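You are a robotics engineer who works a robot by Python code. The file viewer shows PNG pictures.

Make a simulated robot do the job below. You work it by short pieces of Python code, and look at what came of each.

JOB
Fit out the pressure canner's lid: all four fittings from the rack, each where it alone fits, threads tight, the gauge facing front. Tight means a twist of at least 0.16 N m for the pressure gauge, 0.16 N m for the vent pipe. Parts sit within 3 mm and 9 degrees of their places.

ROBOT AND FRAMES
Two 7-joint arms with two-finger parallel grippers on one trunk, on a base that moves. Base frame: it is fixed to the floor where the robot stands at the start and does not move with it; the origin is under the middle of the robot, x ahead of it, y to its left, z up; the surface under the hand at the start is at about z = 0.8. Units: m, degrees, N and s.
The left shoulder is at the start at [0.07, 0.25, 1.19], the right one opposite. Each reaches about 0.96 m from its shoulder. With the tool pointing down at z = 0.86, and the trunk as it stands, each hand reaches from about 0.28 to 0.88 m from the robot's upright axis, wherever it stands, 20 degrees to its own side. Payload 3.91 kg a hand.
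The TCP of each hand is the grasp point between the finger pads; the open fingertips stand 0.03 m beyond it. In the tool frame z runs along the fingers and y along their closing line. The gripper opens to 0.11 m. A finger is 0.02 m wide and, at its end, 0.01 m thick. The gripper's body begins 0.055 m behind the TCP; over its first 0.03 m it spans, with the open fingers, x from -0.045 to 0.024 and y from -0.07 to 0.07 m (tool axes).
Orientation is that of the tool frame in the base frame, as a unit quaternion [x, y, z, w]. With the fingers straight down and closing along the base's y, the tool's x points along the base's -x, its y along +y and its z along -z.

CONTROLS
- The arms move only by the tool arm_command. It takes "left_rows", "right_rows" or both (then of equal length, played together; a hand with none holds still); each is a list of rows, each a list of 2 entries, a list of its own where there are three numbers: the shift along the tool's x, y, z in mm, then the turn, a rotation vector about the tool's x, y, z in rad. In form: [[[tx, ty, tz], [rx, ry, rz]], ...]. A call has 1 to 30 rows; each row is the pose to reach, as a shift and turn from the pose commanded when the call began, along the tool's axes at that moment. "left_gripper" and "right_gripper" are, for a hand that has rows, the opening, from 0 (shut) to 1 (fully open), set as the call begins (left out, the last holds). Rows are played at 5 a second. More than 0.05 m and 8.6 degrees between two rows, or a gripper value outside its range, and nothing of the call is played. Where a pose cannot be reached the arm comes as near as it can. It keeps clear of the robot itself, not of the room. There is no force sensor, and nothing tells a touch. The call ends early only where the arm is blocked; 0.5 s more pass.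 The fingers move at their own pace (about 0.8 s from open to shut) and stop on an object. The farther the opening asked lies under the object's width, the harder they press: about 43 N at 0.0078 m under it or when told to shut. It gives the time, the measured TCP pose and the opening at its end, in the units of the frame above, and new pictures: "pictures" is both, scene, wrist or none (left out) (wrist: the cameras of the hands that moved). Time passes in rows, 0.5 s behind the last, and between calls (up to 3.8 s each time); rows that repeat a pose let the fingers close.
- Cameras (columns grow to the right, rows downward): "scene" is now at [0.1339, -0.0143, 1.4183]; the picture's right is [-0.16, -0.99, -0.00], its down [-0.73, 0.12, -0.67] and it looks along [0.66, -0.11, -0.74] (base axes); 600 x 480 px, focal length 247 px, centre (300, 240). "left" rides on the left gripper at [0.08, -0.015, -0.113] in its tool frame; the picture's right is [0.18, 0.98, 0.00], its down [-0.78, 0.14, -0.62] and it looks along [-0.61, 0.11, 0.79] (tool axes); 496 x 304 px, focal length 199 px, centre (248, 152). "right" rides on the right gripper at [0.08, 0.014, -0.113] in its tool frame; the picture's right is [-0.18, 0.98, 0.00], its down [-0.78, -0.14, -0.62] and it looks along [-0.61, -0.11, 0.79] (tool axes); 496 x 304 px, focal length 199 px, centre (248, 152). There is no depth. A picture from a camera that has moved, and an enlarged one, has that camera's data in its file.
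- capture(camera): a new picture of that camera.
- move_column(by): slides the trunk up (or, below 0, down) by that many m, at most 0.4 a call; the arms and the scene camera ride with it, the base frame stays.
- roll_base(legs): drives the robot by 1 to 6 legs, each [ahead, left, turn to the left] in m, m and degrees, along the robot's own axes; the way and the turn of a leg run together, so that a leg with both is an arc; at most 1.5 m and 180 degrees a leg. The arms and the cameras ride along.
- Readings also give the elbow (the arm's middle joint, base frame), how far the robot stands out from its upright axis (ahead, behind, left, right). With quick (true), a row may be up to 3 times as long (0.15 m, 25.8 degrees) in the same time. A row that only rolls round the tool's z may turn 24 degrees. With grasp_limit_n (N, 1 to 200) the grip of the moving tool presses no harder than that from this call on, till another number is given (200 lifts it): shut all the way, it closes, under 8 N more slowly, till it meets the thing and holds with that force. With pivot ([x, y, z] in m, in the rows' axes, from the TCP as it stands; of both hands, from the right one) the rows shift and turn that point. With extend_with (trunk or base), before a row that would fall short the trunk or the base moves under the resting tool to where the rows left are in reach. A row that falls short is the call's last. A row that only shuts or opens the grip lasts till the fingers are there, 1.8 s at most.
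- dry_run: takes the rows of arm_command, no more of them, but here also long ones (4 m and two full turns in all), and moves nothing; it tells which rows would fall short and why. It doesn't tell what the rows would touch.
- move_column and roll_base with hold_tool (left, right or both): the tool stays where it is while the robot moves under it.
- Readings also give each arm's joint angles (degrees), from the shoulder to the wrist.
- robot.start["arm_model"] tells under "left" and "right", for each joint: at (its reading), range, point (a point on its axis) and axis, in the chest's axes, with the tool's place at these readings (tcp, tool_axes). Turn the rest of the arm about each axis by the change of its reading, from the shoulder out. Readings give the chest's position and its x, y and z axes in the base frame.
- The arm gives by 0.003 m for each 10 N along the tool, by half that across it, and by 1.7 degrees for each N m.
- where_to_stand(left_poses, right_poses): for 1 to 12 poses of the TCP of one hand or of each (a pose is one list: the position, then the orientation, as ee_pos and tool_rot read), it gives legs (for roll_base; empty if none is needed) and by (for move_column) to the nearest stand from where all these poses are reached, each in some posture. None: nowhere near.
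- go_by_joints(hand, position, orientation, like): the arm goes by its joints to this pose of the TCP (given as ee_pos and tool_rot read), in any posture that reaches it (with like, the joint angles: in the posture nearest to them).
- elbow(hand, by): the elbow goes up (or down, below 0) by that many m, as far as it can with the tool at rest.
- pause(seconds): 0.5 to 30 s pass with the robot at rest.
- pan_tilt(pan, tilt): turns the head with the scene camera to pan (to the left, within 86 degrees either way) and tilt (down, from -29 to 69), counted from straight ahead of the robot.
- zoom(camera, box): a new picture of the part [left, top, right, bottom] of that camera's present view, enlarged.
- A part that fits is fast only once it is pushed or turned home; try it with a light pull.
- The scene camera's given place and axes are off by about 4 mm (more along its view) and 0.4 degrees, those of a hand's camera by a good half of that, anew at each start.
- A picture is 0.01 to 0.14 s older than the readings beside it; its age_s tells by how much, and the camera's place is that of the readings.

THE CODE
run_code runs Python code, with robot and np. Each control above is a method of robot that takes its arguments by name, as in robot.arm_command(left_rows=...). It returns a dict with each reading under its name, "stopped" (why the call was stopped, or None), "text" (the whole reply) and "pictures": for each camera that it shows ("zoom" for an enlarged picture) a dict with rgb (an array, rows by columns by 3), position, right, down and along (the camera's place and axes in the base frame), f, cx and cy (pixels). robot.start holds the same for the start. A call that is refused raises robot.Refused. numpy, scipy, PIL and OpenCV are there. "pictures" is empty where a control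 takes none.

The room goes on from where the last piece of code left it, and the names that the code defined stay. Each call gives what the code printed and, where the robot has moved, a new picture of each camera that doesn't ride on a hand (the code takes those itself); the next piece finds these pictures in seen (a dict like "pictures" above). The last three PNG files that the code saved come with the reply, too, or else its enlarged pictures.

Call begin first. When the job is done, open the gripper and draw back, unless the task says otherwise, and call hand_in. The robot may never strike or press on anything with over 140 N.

Request:
begin()

```text
The code runs in /workdir/runs/start0.
time_s: 0.0
left_ee_pos: [0.6298, 0.0515, 1.2028]
left_tool_rot: [0.0, 1.0, 0.0, -0.001]
left_gripper_width: 0.1101
left_joint angles: [95.7, 16.1, -66.8, 78.1, 90.3, -115.3, 63.2]
left_elbow: [0.4565, 0.3433, 1.2354]
right_ee_pos: [0.4493, -0.3637, 1.2364]
right_tool_rot: [0.0, 1.0, 0.001, -0.001]
right_gripper_width: 0.11
right_joint angles: [-10.9, 126.9, 28.8, 113.1, -51.3, 87.8, -144.6]
right_elbow: [0.1351, -0.5644, 1.4308]
trunk travel left (down, up): [-0.625, 0.315]
robot x, y, heading: [-0.002, -0.0012, -0.1]
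stands out: [0.684, 0.29, 0.426, 0.654]
chest position: [0.0046, -0.0015, 1.1906]
chest axes: [[1.0, 0.0, -0.0036], [0.0, 1.0, 0.0012], [0.0036, -0.0012, 1.0]]
head pan, tilt: [-9.2, 47.9]
at 0 s; pictures: scene
```

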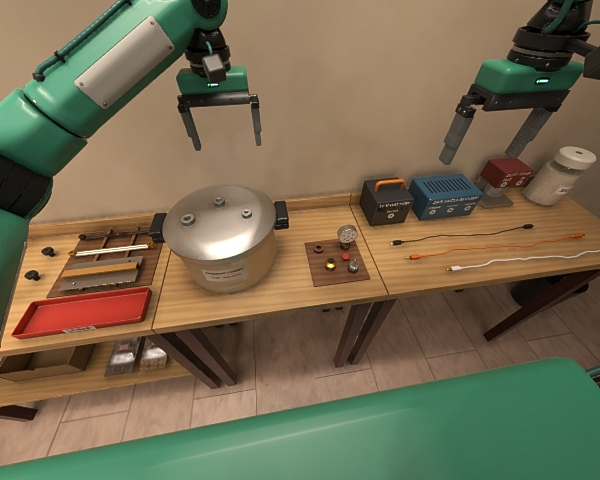

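```python
from PIL import Image
import json
print(robot.start.keys())
print(json.dumps(robot.start["arm_model"],default=str)[:3000])
def save(p,name,scale=1):
    im=Image.fromarray(p['rgb'])
    if scale!=1: im=im.resize((int(im.width*scale),int(im.height*scale)),Image.LANCZOS)
    im.save(name)
r=robot.zoom(camera='scene',box=[145,170,305,300]); z1=r['pictures']['zoom']; save(z1,'z1.png')
print({k:v for k,v in z1.items() if k!='rgb'}, z1['rgb'].shape)
r=robot.zoom(camera='scene',box=[290,210,390,295]); z2=r['pictures']['zoom']; save(z2,'z2.png')
print({k:v for k,v in z2.items() if k!='rgb'}, z2['rgb'].shape)
```

```text
dict_keys(['stopped', 'text', 'time_s', 'left_ee_pos', 'left_tool_rot', 'left_gripper_width', 'left_joint angles', 'left_elbow', 'right_ee_pos', 'right_tool_rot', 'right_gripper_width', 'right_joint angles', 'right_elbow', 'trunk travel left (down, up)', 'robot x, y, heading', 'stands out', 'chest position', 'chest axes', 'head pan, tilt', 'pictures', 'arm_model'])
{"left": {"at": [95.72, 16.11, -66.79, 78.09, 90.33, -115.29, 63.22], "range": [[-66.0, 170.0], [-23.0, 147.0], [-147.0, 147.0], [2.0, 144.0], [-164.0, 164.0], [-115.0, 115.0], [-172.0, 172.0]], "point": [[0.0657, 0.1758, 0.0004], [0.0657, 0.2514, 0.0003], [0.1804, 0.2847, 0.0121], [0.4522, 0.3447, 0.0482], [0.518, 0.2583, 0.0994], [0.62, 0.0555, 0.2077], [0.6204, 0.0554, 0.1527]], "axis": [[0.0, -1.0, 0.0012], [-0.1032, 0.0011, 0.9947], [-0.9556, -0.2775, -0.0988], [0.2036, -0.3796, -0.9025], [-0.4055, 0.8063, -0.4306], [-0.8923, -0.4514, -0.005], [-0.0062, 0.0012, 1.0]], "slides": [false, false, false, false, false, false, false], "tcp": [0.6212, 0.0552, 0.0177], "tool_axes": [[-1.0, -0.0009, -0.0062], [-0.0009, 1.0, -0.0012], [0.0062, -0.0012, -1.0]]}, "right": {"at": [-10.87, 126.92, 28.77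, 113.06, -51.27, 87.83, -144.62], "range": [[-66.0, 170.0], [-23.0, 147.0], [-147.0, 147.0], [2.0, 144.0], [-164.0, 164.0], [-115.0, 115.0], [-172.0, 172.0]], "point": [[0.0657, -0.173, 0.0008], [0.0657, -0.2486, 0.0009], [0.079, -0.3445, 0.0718], [0.1288, -0.5624, 0.2417], [0.2346, -0.5062, 0.2503], [0.4395, -0.3605, 0.2419], [0.4399, -0.3606, 0.1869]], "axis": [[0.0, -1.0, 0.0012], [-0.9827, 0.0002, 0.185], [0.1111, -0.7988, 0.5913], [-0.3433, 0.5275, 0.7771], [0.8146, 0.5791, -0.0332], [-0.5795, 0.8149, -0.004], [0.0061, -0.0006, -1.0]], "slides": [false, false, false, false, false, false, false], "tcp": [0.4407, -0.3606, 0.0519], "tool_axes": [[-1.0, -0.0007, -0.0061], [-0.0007, 1.0, -0.0006], [0.0061, -0.0006, -1.0]]}}
{'position': array([ 0.1339, -0.0143,  1.4183]), 'right': array([-1.596e-01, -9.872e-01, -6.000e-04]), 'down': array([-0.7345,  0.1191, -0.6681]), 'along': array([ 0.6596, -0.1062, -0.7441]), 'f': 910.5, 'cx': 576.9, 'cy': 258.5, 'age_s': 0.045} (480, 600, 3)
{'position': array([ 0.1339, -0.0143,  1.4183]), 'right': array([-1.596e-01, -9.872e-01, -6.000e-04]), 'down': array([-0.7345,  0.1191, -0.6681]), 'along': array([ 0.6596, -0.1062, -0.7441]), 'f': 1392.5, 'cx': 74.1, 'cy': 169.4, 'age_s': 0.045} (480, 600, 3)
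at 0 s; pictures: z1.png, z2.png
```

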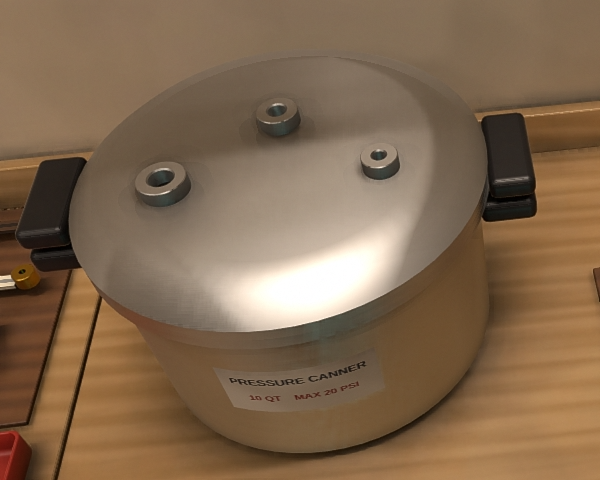

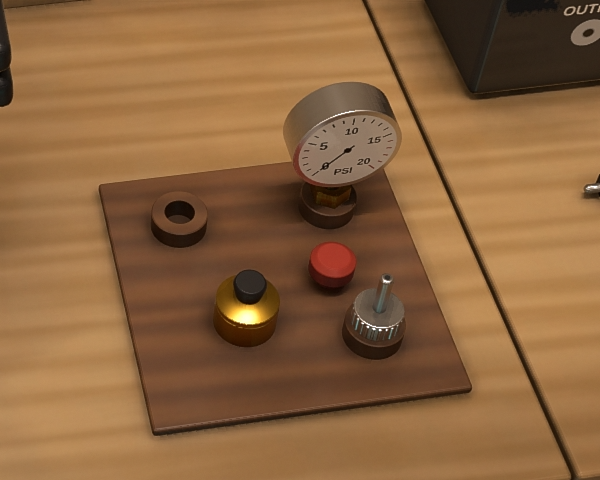

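```python
from scipy.spatial.transform import Rotation as R
np.set_printoptions(precision=4,suppress=True)
def ray(p,u,v):
    d=np.array(p['along'])+np.array(p['right'])*(u-p['cx'])/p['f']+np.array(p['down'])*(v-p['cy'])/p['f']
    return np.array(p['position']),d/np.linalg.norm(d)
def onz(p,u,v,z):
    o,d=ray(p,u,v); return o+d*(z-o[2])/d[2]
def proj(p,X):
    q=np.array(X)-np.array(p['position'])
    z=q@np.array(p['along'])
    return np.array([p['cx']+p['f']*(q@np.array(p['right']))/z, p['cy']+p['f']*(q@np.array(p['down']))/z])
def tri(obs):
    A=np.zeros((3,3));b=np.zeros(3)
    for p,u,v in obs:
        o,d=ray(p,u,v);M=np.eye(3)-np.outer(d,d);A+=M;b+=M@o
    X=np.linalg.solve(A,b)
    return X,[np.round(proj(p,X)-[u,v],1) for p,u,v in obs]
for n,uv in dict(c1=(100,186),c2=(153,433),c3=(471,388),ring=(179,212),brass=(246,330),red=(332,262),vent=(375,340),gauge=(328,212)).items():
    print(n,onz(z2,*uv,0.81))
for n,uv in dict(L=(161,178),M=(277,111),Rr=(379,156)).items():
    print(n,onz(z1,*uv,1.0),onz(z1,*uv,0.97))
print(onz(z1,330,452,0.8))
r=robot.capture(camera='left'); save(r['pictures']['left'],'l.png',2); pl0=r['pictures']['left']
r=robot.capture(camera='right'); save(r['pictures']['right'],'r.png',2); pr0=r['pictures']['right']
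r=robot.zoom(camera='scene',box=[315,218,375,282]); z3=r['pictures']['zoom']; save(z3,'z3.png',1.5)
print(r['text'])
```

```text
c1 [ 0.6579 -0.1139  0.81  ]
c2 [ 0.4913 -0.1118  0.81  ]
c3 [ 0.4912 -0.2786  0.81  ]
ring [ 0.6312 -0.1551  0.81  ]
brass [ 0.5451 -0.1731  0.81  ]
red [ 0.5822 -0.2311  0.81  ]
vent [ 0.528  -0.2388  0.81  ]
gauge [ 0.6176 -0.2391  0.81  ]
L [0.621  0.1899 1.    ] [0.656  0.2045 0.97  ]
M [0.6808 0.1171 1.    ] [0.7201 0.1265 0.97  ]
Rr [0.6199 0.0451 1.    ] [0.6547 0.0494 0.97  ]
[0.5155 0.1161 0.8   ]
7.50 times; it has an f, cx and cy of its own
at 0 s; pictures: l.png, r.png, z3.png
```

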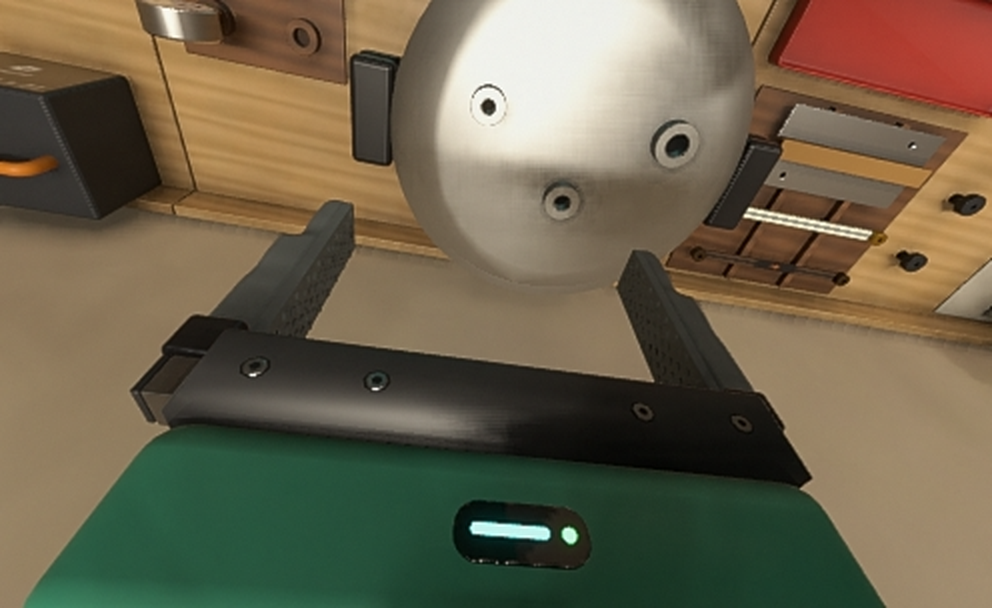

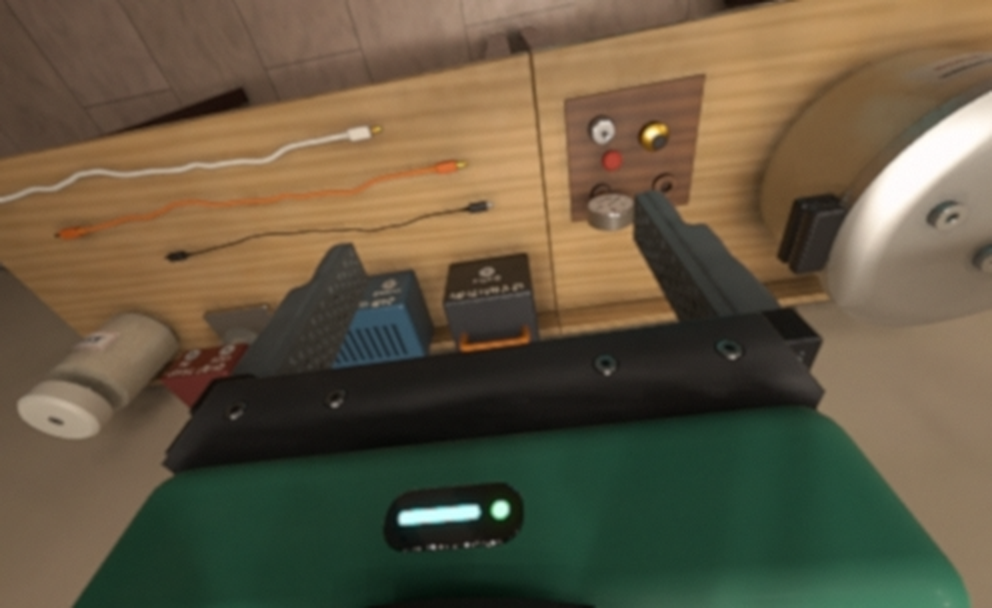

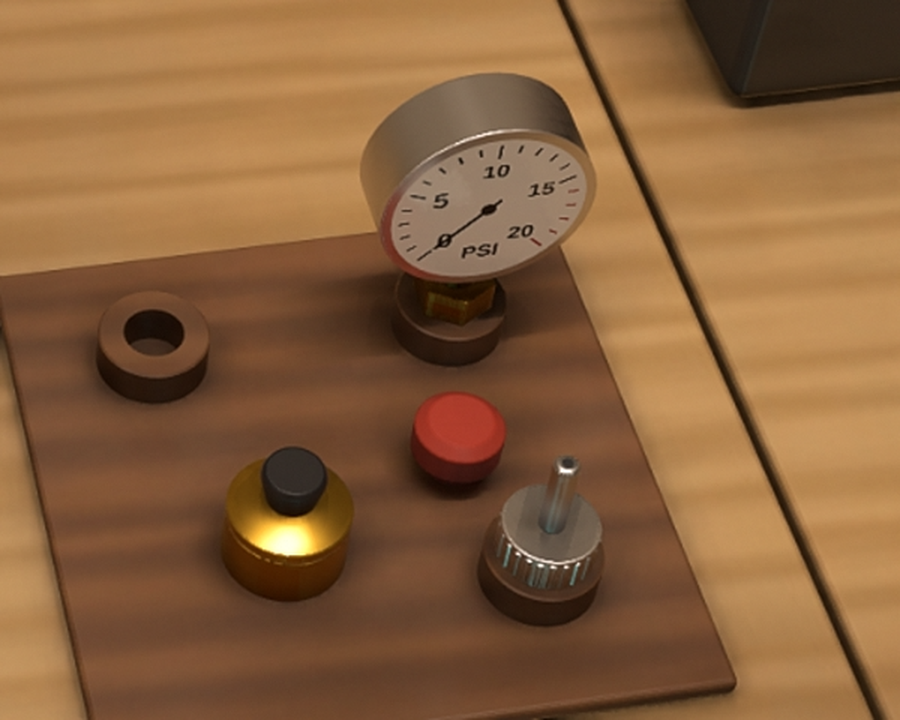

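```python
r=robot.zoom(camera='left',box=[225,25,365,125]); zl1=r['pictures']['zoom']; save(zl1,'a.png',2)
print(zl1['rgb'].shape, {k:v for k,v in zl1.items() if k!='rgb'})
r=robot.zoom(camera='right',box=[270,30,370,125]); zr1=r['pictures']['zoom']; save(zr1,'b.png',2)
print(zr1['rgb'].shape, {k:v for k,v in zr1.items() if k!='rgb'})
r=robot.zoom(camera='scene',box=[175,185,265,235]); z4=r['pictures']['zoom']; save(z4,'c.png',2)
print(z4['rgb'].shape)
```

```text
(304, 496, 3) {'position': array([0.5488, 0.038 , 1.3166]), 'right': array([-0.1782,  0.984 , -0.0009]), 'down': array([0.7757, 0.141 , 0.6152]), 'along': array([ 0.6055,  0.109 , -0.7884]), 'f': 604.3, 'cx': 105.1, 'cy': 386.1, 'age_s': 0.04}
(304, 496, 3) {'position': array([ 0.3695, -0.3496,  1.35  ]), 'right': array([0.178 , 0.984 , 0.0028]), 'down': array([ 0.7762, -0.1422,  0.6142]), 'along': array([ 0.6048, -0.1072, -0.7891]), 'f': 636.1, 'cx': 17.6, 'cy': 390.4, 'age_s': 0.033}
(480, 600, 3)
at 0 s; pictures: a.png, b.png, c.png
```

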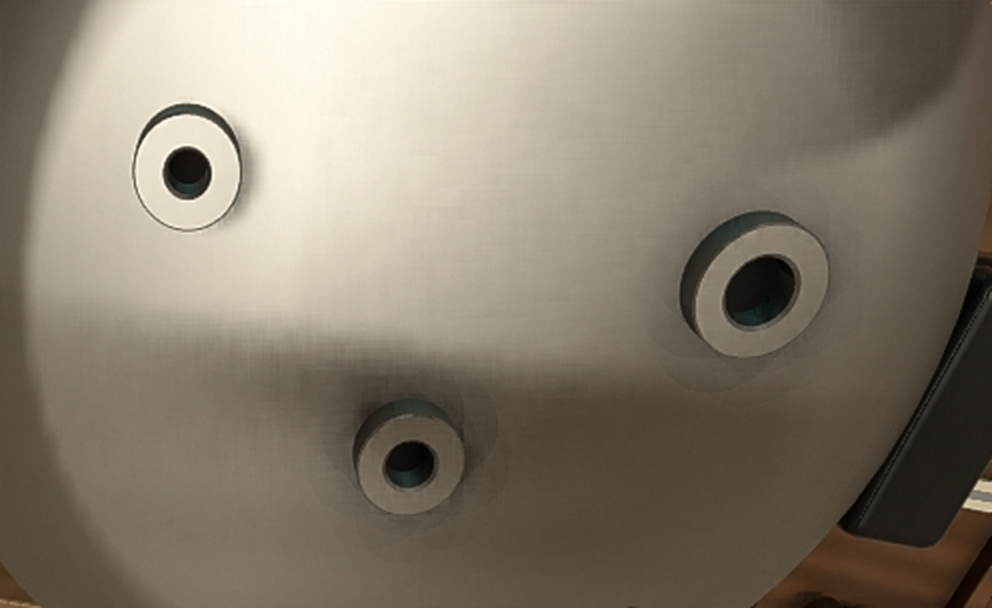

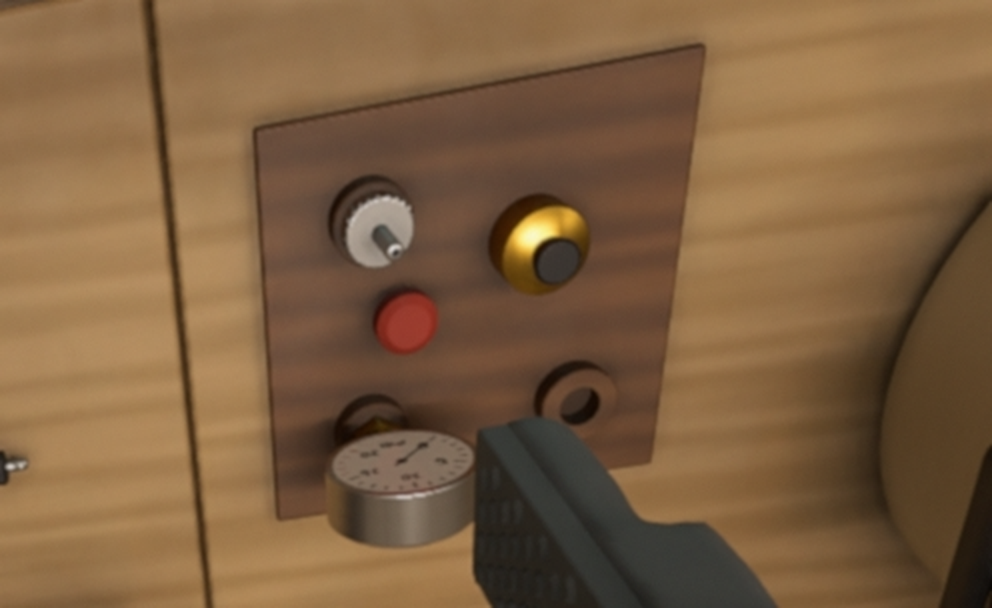

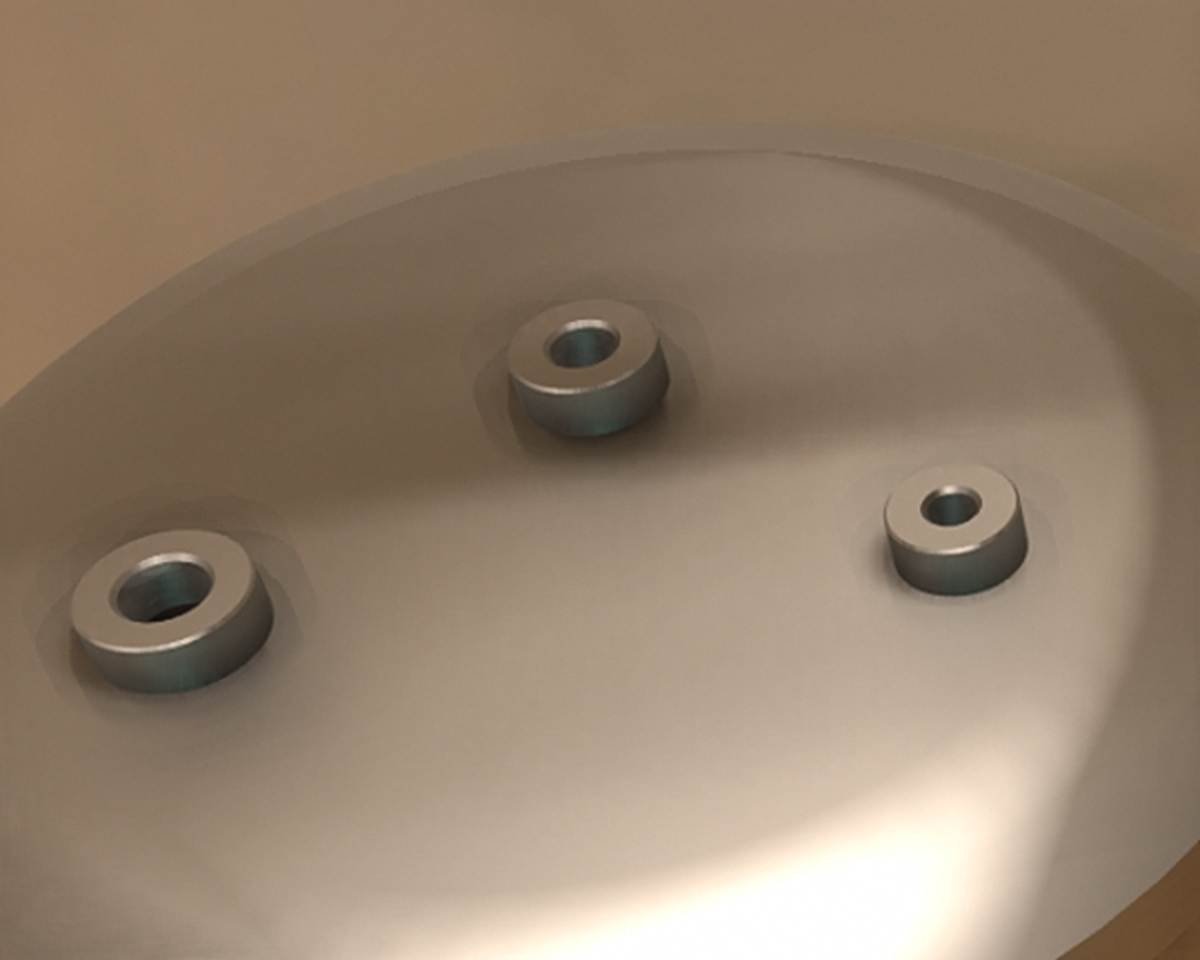

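```python
B={}
B['big'],e=tri([(zl1,761/2,290/2),(z4,163/2,590/2)]);print(B['big'],e)
B['mid'],e=tri([(zl1,409/2,465/2),(z4,583/2,345/2)]);print(B['mid'],e)
B['small'],e=tri([(zl1,187/2,172/2),(z4,951/2,506/2)]);print(B['small'],e)
for n,pts in dict(big=[(zl1,722,290,800,290)],mid=[(zl1,383,465,436,465)],small=[(zl1,162,172,212,172)]).items():
    p,a,b,c,d=pts[0]; print(n,np.linalg.norm(onz(p,a/2,b/2,B[n][2])-onz(p,c/2,d/2,B[n][2])))
s=1.5
for n,a,b in [('venttip',(394,251),(567,463)),('red',(407,322),(459,425)),('knob',(558,261),(294,473)),('ring',(580,405),(153,331)),('dial',(402,461),(488,209)),('venttop',(380,231),(552,523))]:
    print(n,tri([(zr1,a[0]/2,a[1]/2),(z3,b[0]/s,b[1]/s)]))
print(tri([(zr1,255/2,129/2),(z2,471,388)]),tri([(zr1,704/2,45/2),(z2,153,431)]))
```

```text
[0.6131 0.1874 1.007 ] [array([-1.1, -0.3]), array([-1.7, -0.4])]
[0.6732 0.1152 1.0064] [array([0.1, 0. ]), array([ 0.1, -0. ])]
[0.6119 0.0439 1.0079] [array([0.6, 0. ]), array([ 0.7, -0.1])]
big 0.01931215052205616
mid 0.01439331272998711
small 0.011676242487267114
venttip (array([ 0.5287, -0.2396,  0.8586]), [array([2.7, 3.8]), array([6., 7.])])
red (array([ 0.5682, -0.2275,  0.8268]), [array([2.6, 3.6]), array([5.7, 7.2])])
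knob (array([ 0.5481, -0.1746,  0.8434]), [array([2.2, 3.1]), array([4.6, 6.1])])
ring (array([ 0.6187, -0.1535,  0.8216]), [array([2. , 2.9]), array([4., 6.])])
dial (array([ 0.607, -0.24 ,  0.87 ]), [array([2. , 2.9]), array([4.1, 5.7])])
venttop (array([ 0.528 , -0.2395,  0.8342]), [array([2.6, 3.6]), array([5.8, 6.7])])
(array([ 0.4893, -0.281 ,  0.8078]), [array([2.8, 3.6]), array([4.9, 4.9])]) (array([ 0.4907, -0.1138,  0.8076]), [array([2.4, 3.6]), array([4. , 5.1])])
at 0 s; pictures: none, as the robot has not moved
```

```python
S={'last':robot.start}
def upd(r):
    if 'left_ee_pos' in r: S['last']=r
    return r
def pose(h='left'):
    r=S['last']; return np.array(r[h+'_ee_pos'],float),R.from_quat(r[h+'_tool_rot'])
DOWN=R.from_quat([0,1,0,0])
def ori(yaw=0,pitch=0,roll=0):
    # yaw about base z (ccw from above); pitch>0: fingers lean to point forward (+x at yaw 0)
    return R.from_euler('z',yaw,degrees=True)*R.from_euler('y',-pitch,degrees=True)*R.from_euler('x',roll,degrees=True)*DOWN
def mkrows(p0,R0,wps,step=0.03,astep=7.0):
    rows=[];pa,Ra=p0,R0
    for pb,Rb in wps:
        pb=np.array(pb,float)
        rv=(Ra.inv()*Rb).as_rotvec()
        n=max(1,int(np.ceil(max(np.linalg.norm(pb-pa)/step,np.degrees(np.linalg.norm(rv))/astep))))
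        for i in range(1,n+1):
            p=pa+(pb-pa)*i/n; Rr=Ra*R.from_rotvec(rv*i/n)
            rows.append([list(map(float,R0.inv().apply(p-p0)*1000)),list(map(float,(R0.inv()*Rr).as_rotvec()))])
        pa,Ra=pb,Rb
    return rows
def yawof(Rr):
    x=Rr.apply([1,0,0]); return np.degrees(np.arctan2(-x[1],-x[0]))
def show(h='left'):
    r=S['last'];p,Rr=pose(h)
    print(h,'t',r['time_s'],'pos',p,'yaw %.1f'%yawof(Rr),'z',Rr.apply([0,0,1]),'w',r[h+'_gripper_width'],'J',r[h+'_joint angles'],'stop',r['stopped'])
def move(pos,Rr=None,h='left',step=0.03,astep=7.0,grip=None,v=True,**kw):
    for it in range(6):
        p0,R0=pose(h)
        if Rr is None: Rr=R0
        rows=mkrows(p0,R0,[(pos,Rr)],step,astep)
        a={h+'_rows':rows[:30]}
        if grip is not None: a[h+'_gripper']=grip
        r=upd(robot.arm_command(**a,**kw))
        if r['stopped'] or len(rows)<=30: break
    if v or r['stopped']: show(h)
    return r
def dry(wps,h='left'):
    p0,R0=pose(h)
    rows=[[list(map(float,R0.inv().apply(np.array(p)-p0)*1000)),list(map(float,(R0.inv()*Rr).as_rotvec()))] for p,Rr in wps]
    r=robot.dry_run(**{h+'_rows':rows}); print(r['text']); return r
dry([([0.35,-0.55,1.2],ori(0))],'right')
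dry([([0.55,-0.05,1.15],ori(0)),([0.55,-0.2,1.1],ori(0)),([0.57,-0.22,0.93],ori(0)),([0.57,-0.22,0.84],ori(0))])
```

```text
every row is in reach
every row is in reach
at 0 s; pictures: scene
```

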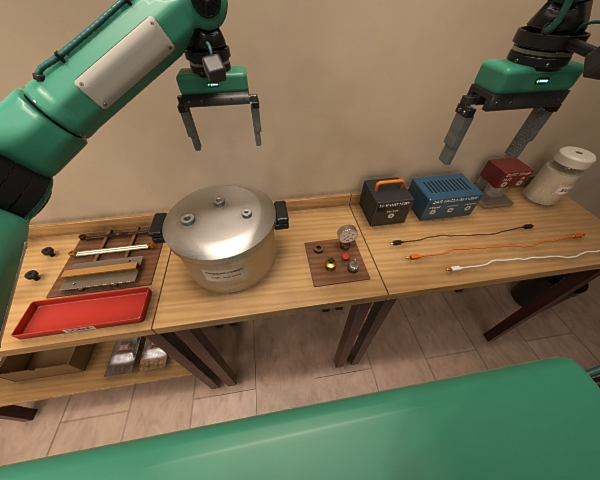

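```python
def cap(c,name=None,scale=2):
    p=robot.capture(camera=c)['pictures'][c]
    if c!='scene': p['tool']=pose(c)
    if name: save(p,name,scale)
    return p
def zoomat(c,X,half,name=None,scale=2,full=None):
    # zoom on world point X with half-size 'half' metres
    if full is None: full=robot.capture(camera=c)['pictures'][c]
    u,v=proj(full,X); H,W=full['rgb'].shape[:2]
    dist=(np.array(X)-full['position'])@full['along']
    hv=half*full['f']/dist; hu=hv*W/H
    hu=min(hu,W/2);hv=min(hv,H/2)
    u=min(max(u,hu),W-hu); v=min(max(v,hv),H-hv)
    box=[int(round(u-hu)),int(round(v-hv)),int(round(u+hu)),int(round(v+hv))]
    p=robot.zoom(camera=c,box=box)['pictures']['zoom']
    if c!='scene': p['tool']=pose(c)
    p['cam']=c
    if name: save(p,name,scale)
    return p
move([0.50,-0.22,1.0],ori(0),'right')
print(S['last']['right_elbow'])
a=cap('right','a.png')
V1=zoomat('right',[0.57,-0.2,0.83],0.08,'b.png')
```

```text
right t 3.0 pos [ 0.4996 -0.2191  1.0019] yaw -0.0 z [ 0.002  0.    -1.   ] w 0.11 J [-49.6, 141.8, 39.8, 119.2, -70.7, 57.5, -118.5] stop None
[0.3254, -0.4853, 1.3875]
at 3 s; pictures: scene, a.png, b.png
```

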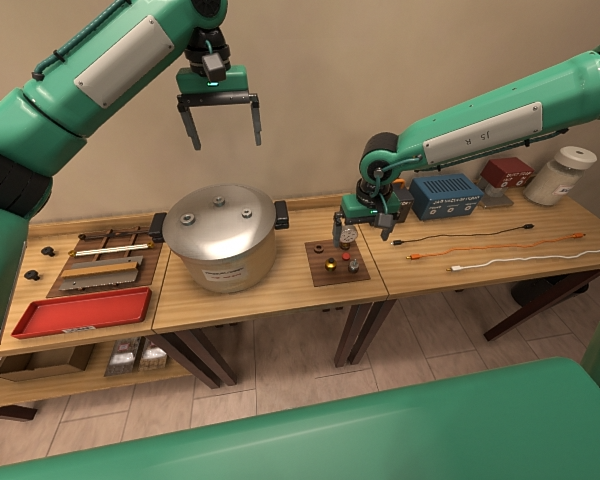

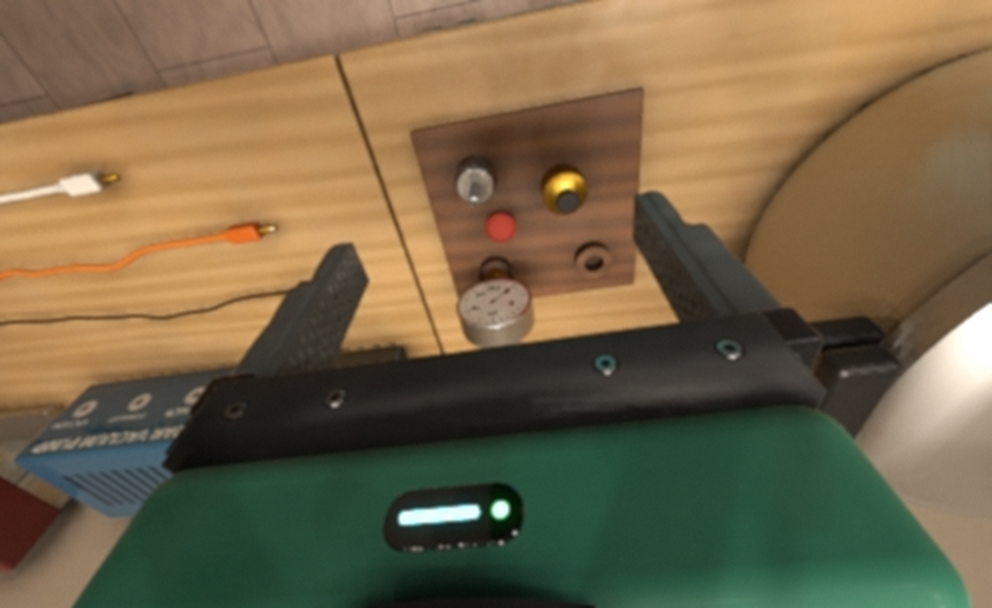

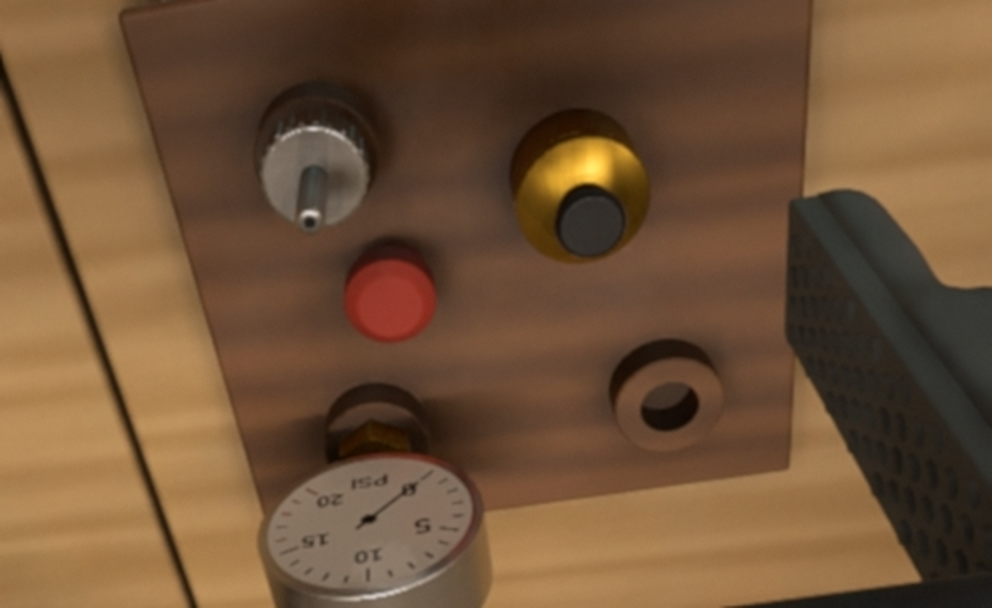

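```python
dry([([0.47,-0.2,0.95],ori(0,25)),([0.46,-0.2,0.88],ori(0,45))],'right')
move([0.47,-0.2,0.95],ori(0,25),'right')
V2=zoomat('right',[0.57,-0.2,0.84],0.07,'a.png')
move([0.46,-0.195,0.885],ori(0,43),'right')
print(S['last']['right_elbow'])
V3=zoomat('right',[0.57,-0.205,0.845],0.06,'b.png')
V3b=zoomat('right',[0.568,-0.2275,0.825],0.03,'c.png')
```

```text
right hand would fall short: row 2 (row 2: joint 1, 2 at its end (1 is at the shoulder); short by 0.023 m and 6.0 degrees; another posture of the arm reaches the last pose; with extend_with the robot looks for a place from which the rows are in reach)
right t 4.3 pos [ 0.4697 -0.1991  0.9513] yaw 0.0 z [ 0.4198 -0.002  -0.9076] w 0.11 J [-56.0, 142.0, 37.9, 136.3, -122.6, 54.2, -74.1] stop None
right t 5.3 pos [ 0.4645 -0.1985  0.9034] yaw 0.2 z [ 0.6181  0.0032 -0.7861] w 0.11 J [-66.1, 146.3, 33.0, 139.1, -153.2, 64.8, -52.4] stop None
[0.3885, -0.4656, 1.3067]
at 5 s; pictures: scene, a.png, b.png, c.png
```

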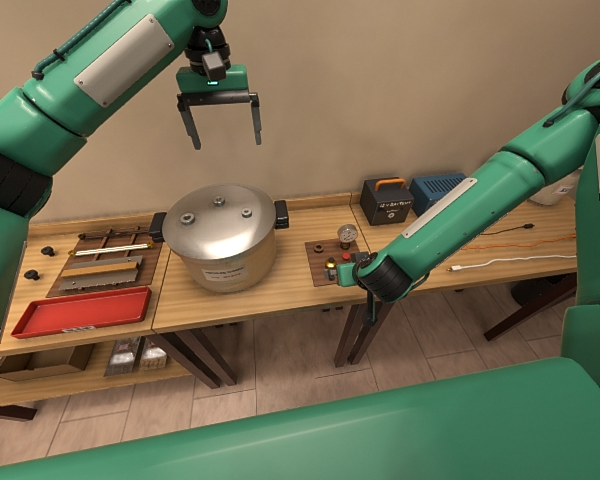

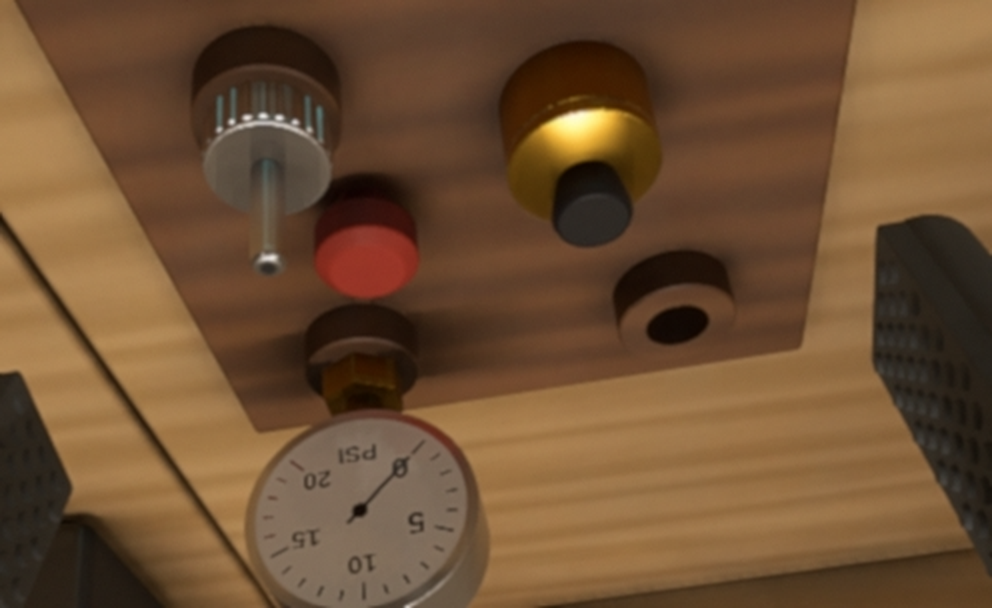

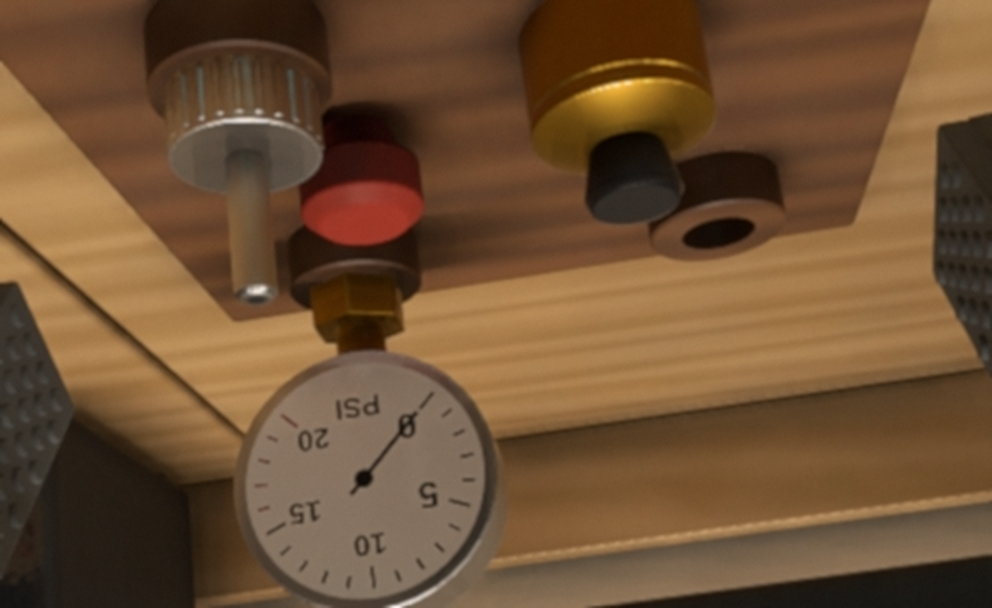

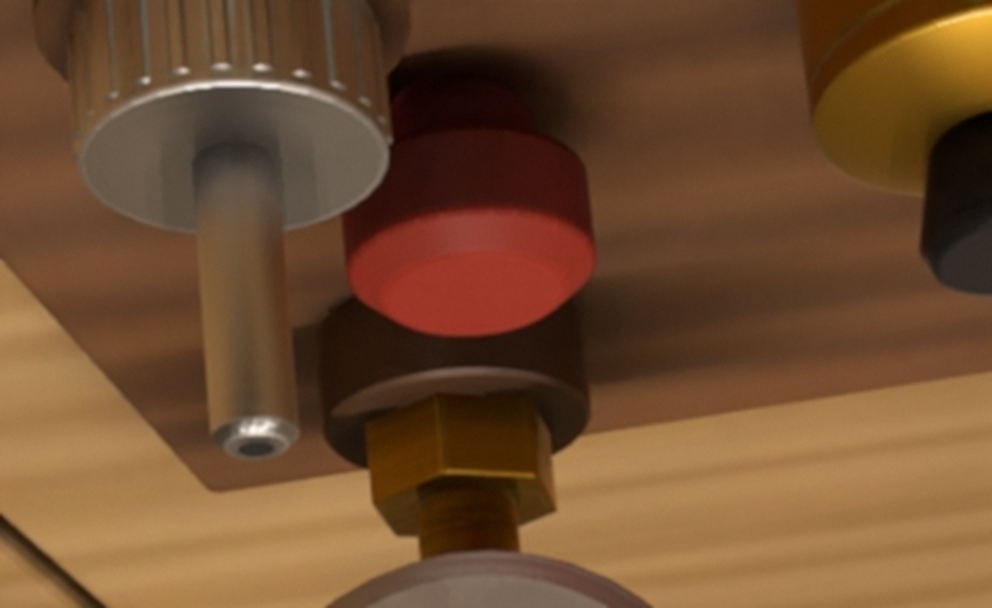

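```python
move([0.50,-0.22,1.0],ori(0),'right')
AM=robot.start['arm_model']
def fk(h,q,full=False):
    m=AM[h]; T=np.eye(4); pts=[]
    for i in range(7):
        a=np.array(m['axis'][i],float);a/=np.linalg.norm(a);p=np.array(m['point'][i])
        pts.append(T[:3,:3]@p+T[:3,3])
        Rm=R.from_rotvec(a*np.radians(q[i]-m['at'][i])).as_matrix()
        Ti=np.eye(4);Ti[:3,:3]=Rm;Ti[:3,3]=p-Rm@p
        T=T@Ti
    C=np.array(S['last']['chest axes']).T; c=np.array(S['last']['chest position'])
    p=C@(T[:3,:3]@np.array(m['tcp'])+T[:3,3])+c
    Rm=C@T[:3,:3]@np.array(m['tool_axes']).T
    if full: return p,R.from_matrix(Rm),[C@x+c for x in pts]
    return p,R.from_matrix(Rm)
p,Rr,pts=fk('right',S['last']['right_joint angles'],True);print(p,Rr.as_quat(),pts[3],S['last']['right_elbow'],S['last']['chest position'])
from scipy.optimize import least_squares
def ik(h,pos,Rt,q0,w=0.002):
    rg=np.array(AM[h]['range'])
    q0=np.clip(q0,rg[:,0]+1,rg[:,1]-1)
    def f(q):
        p,Rr=fk(h,q); return np.r_[(p-pos)*100,(Rr.inv()*Rt).as_rotvec()*20,(q-q0)*w]
    s=least_squares(f,q0,bounds=(rg[:,0],rg[:,1]))
    return s.x,np.linalg.norm(s.fun[:6])
rng=np.random.default_rng(0)
def sols(h,pos,Rt,n=25):
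    rg=np.array(AM[h]['range']);out=[]
    for i in range(n):
        q,e=ik(h,np.array(pos),Rt,rng.uniform(rg[:,0]*0.8,rg[:,1]*0.8),0.0005)
        if e<0.05:
            out.append((np.min(np.minimum(q-rg[:,0],rg[:,1]-q)[:6]),q))
    out.sort(key=lambda x:-x[0])
    for m,q in out[:10]: print('%.0f'%m,np.round(q),fk(h,q,True)[2][3])
    return out
print('rack');o=sols('right',[0.55,-0.22,0.85],ori(0))
print('lid');o=sols('right',[0.64,0.11,1.06],ori(0))
```

```text
right t 7.0 pos [ 0.5    -0.2188  1.0015] yaw -0.0 z [ 0.004  0.    -1.   ] w 0.11 J [-51.9, 140.2, 42.6, 119.1, -72.8, 59.5, -117.4] stop None
[ 0.4975 -0.2178  1.0046] [-0.0001  1.      0.0003  0.0041] [ 0.3294 -0.495   1.3758] [0.3273, -0.4962, 1.3728] [0.0059, -0.0008, 1.192]
rack
33 [  91.   43. -114.  105.  -96.   67. -118.] [ 0.3747 -0.5112  1.1877]
32 [  91.   43. -115.  105.  -96.   66. -118.] [ 0.3756 -0.5102  1.1909]
29 [  65.   46.  -81.  105. -109.   86. -122.] [ 0.339  -0.5228  1.0733]
26 [  61.   45.  -76.  105. -111.   89. -123.] [ 0.3331 -0.5201  1.0555]
21 [  99.   40. -126.  105.   89.  -59.   63.] [ 0.3873 -0.4929  1.2307]
17 [ 49.  42. -59. 105.  62. -98.  53.] [ 0.3134 -0.5019  0.997 ]
11 [  42.   38.  -49.  105.   56. -104.   49.] [ 0.3001 -0.4814  0.9591]
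5 [  36.   32.  -39.  105.   49. -110.   44.] [ 0.2867 -0.4529  0.9227]
0 [  32.   28.  -32.  105.   43. -115.   39.] [ 0.2768 -0.4254  0.8969]
0 [  32.   28.  -32.  105.   43. -115.   39.] [ 0.2768 -0.4254  0.8969]
lid
21 [ 97.  -2. -92.  64.  97. -91.  65.] [ 0.4682 -0.2182  1.2389]
21 [ 95.  -2. -88.  64.  93. -94.  66.] [ 0.4696 -0.2181  1.2245]
21 [ 100.   -2.  -97.   64.  -78.   88. -115.] [ 0.465  -0.2166  1.26  ]
21 [  94.   -2.  -88.   64.  -87.   94. -114.] [ 0.4697 -0.2181  1.2242]
21 [ 104.   -2. -103.   64.  108.  -84.   64.] [ 0.4605 -0.2127  1.2812]
17 [ 90.  -2. -81.  64.  86. -98.  66.] [ 0.4707 -0.2156  1.1985]
14 [  88.   -3.  -77.   64.   82. -101.   65.] [ 0.4703 -0.2123  1.1818]
5 [  80.   -6.  -62.   64.   67. -110.   63.] [ 0.463  -0.1924  1.1293]
0 [  75.   -8.  -54.   64.   57. -115.   60.] [ 0.4551 -0.1757  1.1033]
0 [  75.   -8.  -54.   64.   57. -115.   60.] [ 0.4551 -0.1757  1.1033]
at 7 s; pictures: scene
```

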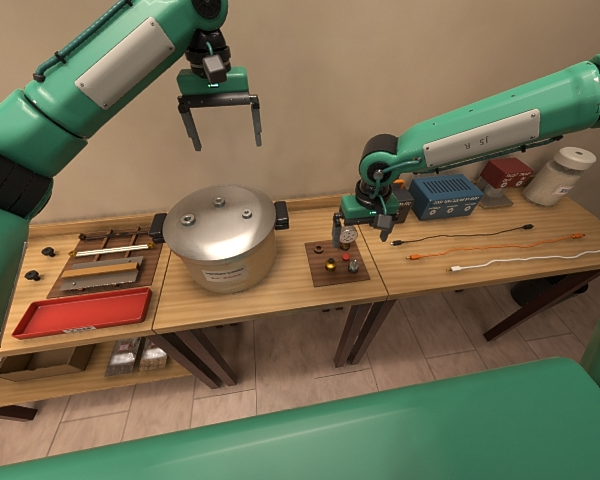

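```python
move([0.47,-0.40,1.2],ori(0),'right')
q,e=ik('right',np.array([0.5,-0.38,1.12]),ori(0),np.array([95,43,-114,105,84,-67,62.]));print(q,e)
try:
    r=upd(robot.go_by_joints(hand='right',position=[0.5,-0.38,1.12],orientation=[0,1,0,0],like=list(map(float,q))));show('right');print(r['text'])
except robot.Refused as ex: print('refused',ex)
```

```text
right t 10.2 pos [ 0.4706 -0.4007  1.1955] yaw -0.1 z [-0.004 -0.004 -1.   ] w 0.11 J [-24.2, 115.7, 41.3, 111.4, -63.0, 94.3, -143.4] stop None
[ 116.2776   68.7564 -102.9419  111.9825  103.0373  -97.2741   42.9881] 0.0004931724871455495
right t 16.6 pos [ 0.4992 -0.379   1.1195] yaw -0.1 z [ 0.004  0.004 -1.   ] w 0.11 J [112.6, 69.5, -97.6, 112.9, 102.4, -99.0, 44.1] stop None
time_s: 16.6
left_ee_pos: [0.6293, 0.0523, 1.2035]
left_tool_rot: [0.0, 1.0, 0.0, -0.001]
left_gripper_width: 0.1101
left_joint angles: [95.8, 16.1, -66.9, 78.1, 90.5, -115.3, 63.2]
left_elbow: [0.4597, 0.3431, 1.2394]
right_ee_pos: [0.4992, -0.379, 1.1195]
right_tool_rot: [0.001, 1.0, 0.002, 0.002]
right_gripper_width: 0.11
right_joint angles: [112.6, 69.5, -97.6, 112.9, 102.4, -99.0, 44.1]
right_elbow: [0.2185, -0.6167, 1.2515]
trunk travel left (down, up): [-0.625, 0.315]
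robot x, y, heading: [-0.002, -0.0012, -0.1]
stands out: [0.684, 0.29, 0.425, 0.695]
chest position: [0.0048, -0.0024, 1.1891]
chest axes: [[1.0, 0.0, -0.0039], [0.0, 1.0, 0.0013], [0.0039, -0.0013, 1.0]]
head pan, tilt: [-9.2, 47.9]
at 17 s; pictures: scene
```

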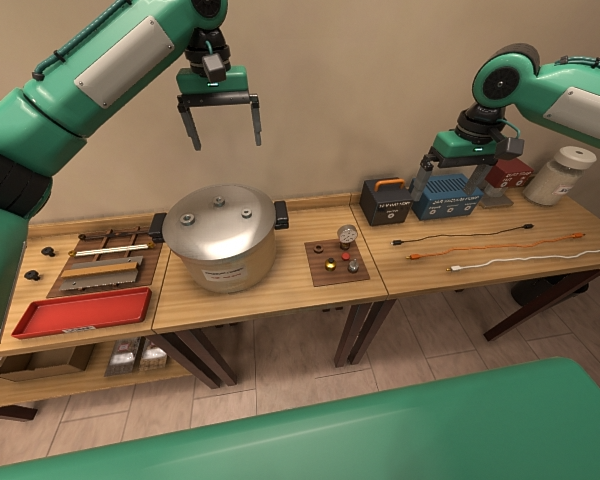

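```python
C=np.array([0.565,-0.205,0.83])
views=[]
def viewpose(C,yaw,back=0.02,z=0.97):
    Rr=ori(yaw); return np.array([C[0],C[1],z])+Rr.apply([back,0,0]),Rr
move([0.53,-0.22,1.02],ori(0),'right')
for yw in [0,90,160,-70]:
    p,Rr=viewpose(C,yw)
    if yw==-70: move(viewpose(C,45)[0],ori(45),'right',v=False)
    move(p,Rr,'right')
    robot.pause(seconds=0.5); 
    r=upd(robot.pause(seconds=0.5))
    views.append(zoomat('right',C+[0.005,0,0.005],0.072))
for i in range(3): save(views[i],'v%d.png'%i,2)
```

```text
right t 18.4 pos [ 0.5303 -0.2209  1.0201] yaw -0.0 z [-0.006 -0.002 -1.   ] w 0.11 J [102.8, 49.0, -102.1, 113.5, 96.7, -84.7, 63.2] stop None
right t 19.2 pos [ 0.544  -0.2051  0.9713] yaw 0.1 z [ 0.  0. -1.] w 0.11 J [97.7, 45.8, -103.5, 110.6, 91.9, -80.7, 63.8] stop None
right t 23.2 pos [ 0.5669 -0.2261  0.968 ] yaw 89.8 z [-0.0014  0.0014 -1.    ] w 0.11 J [96.9, 46.9, -103.1, 106.7, 92.2, -80.8, -30.8] stop None
right t 26.7 pos [ 0.583  -0.2104  0.9708] yaw 160.4 z [-0.0036  0.0026 -1.    ] w 0.11 J [95.0, 43.9, -101.0, 103.2, 91.7, -81.7, -101.7] stop None
right t 35.6 pos [ 0.5581 -0.1858  0.9688] yaw -70.0 z [ 0.0038 -0.0051 -1.    ] w 0.11 J [96.8, 42.4, -103.5, 107.6, 91.6, -80.1, 134.6] stop None
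at 37 s; pictures: scene, v0.png, v1.png, v2.png
```

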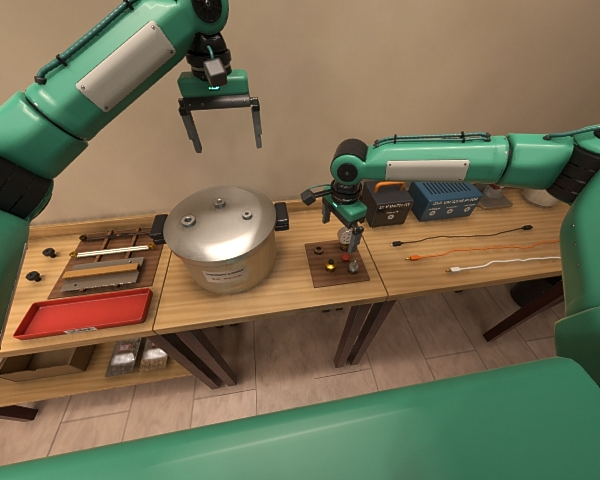

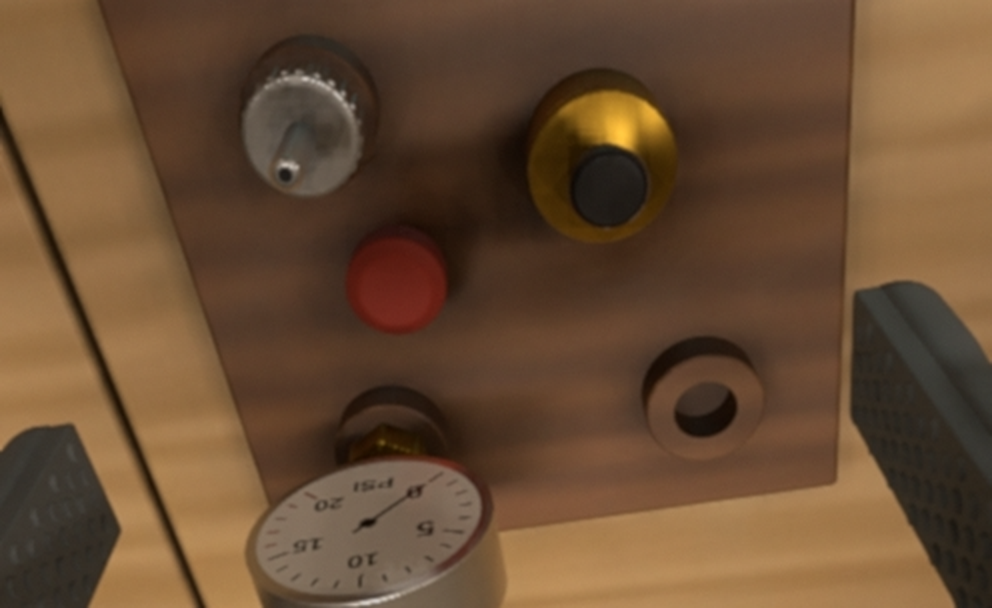

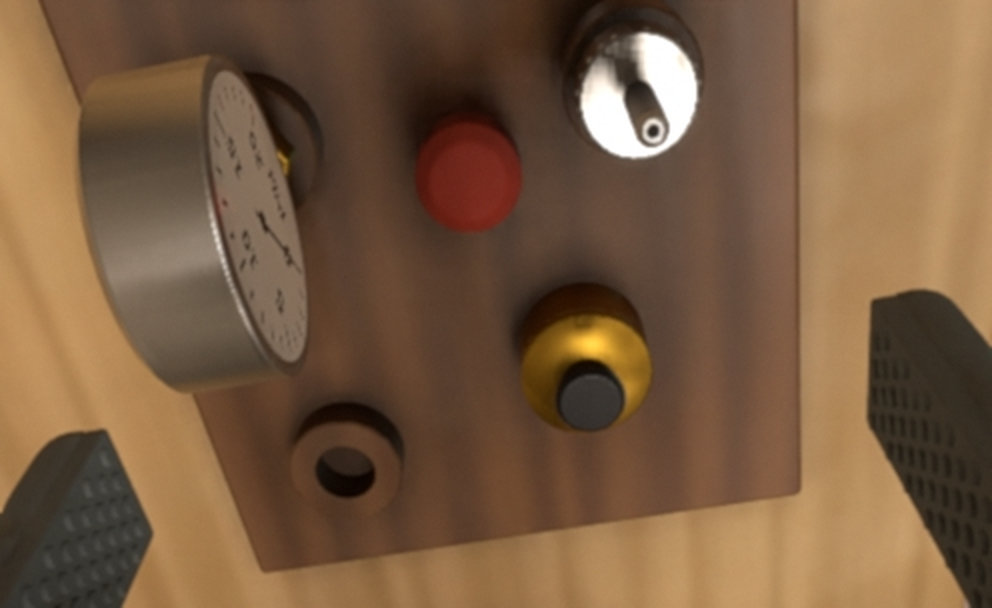

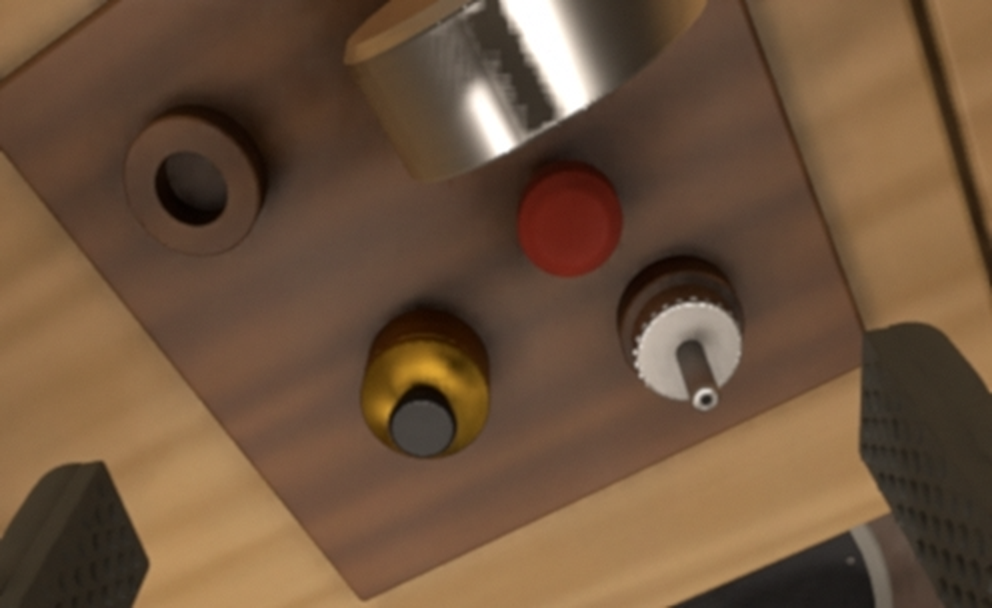

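```python
save(views[3],'v3.png',2)
```

```text
at 37 s; pictures: v3.png
```

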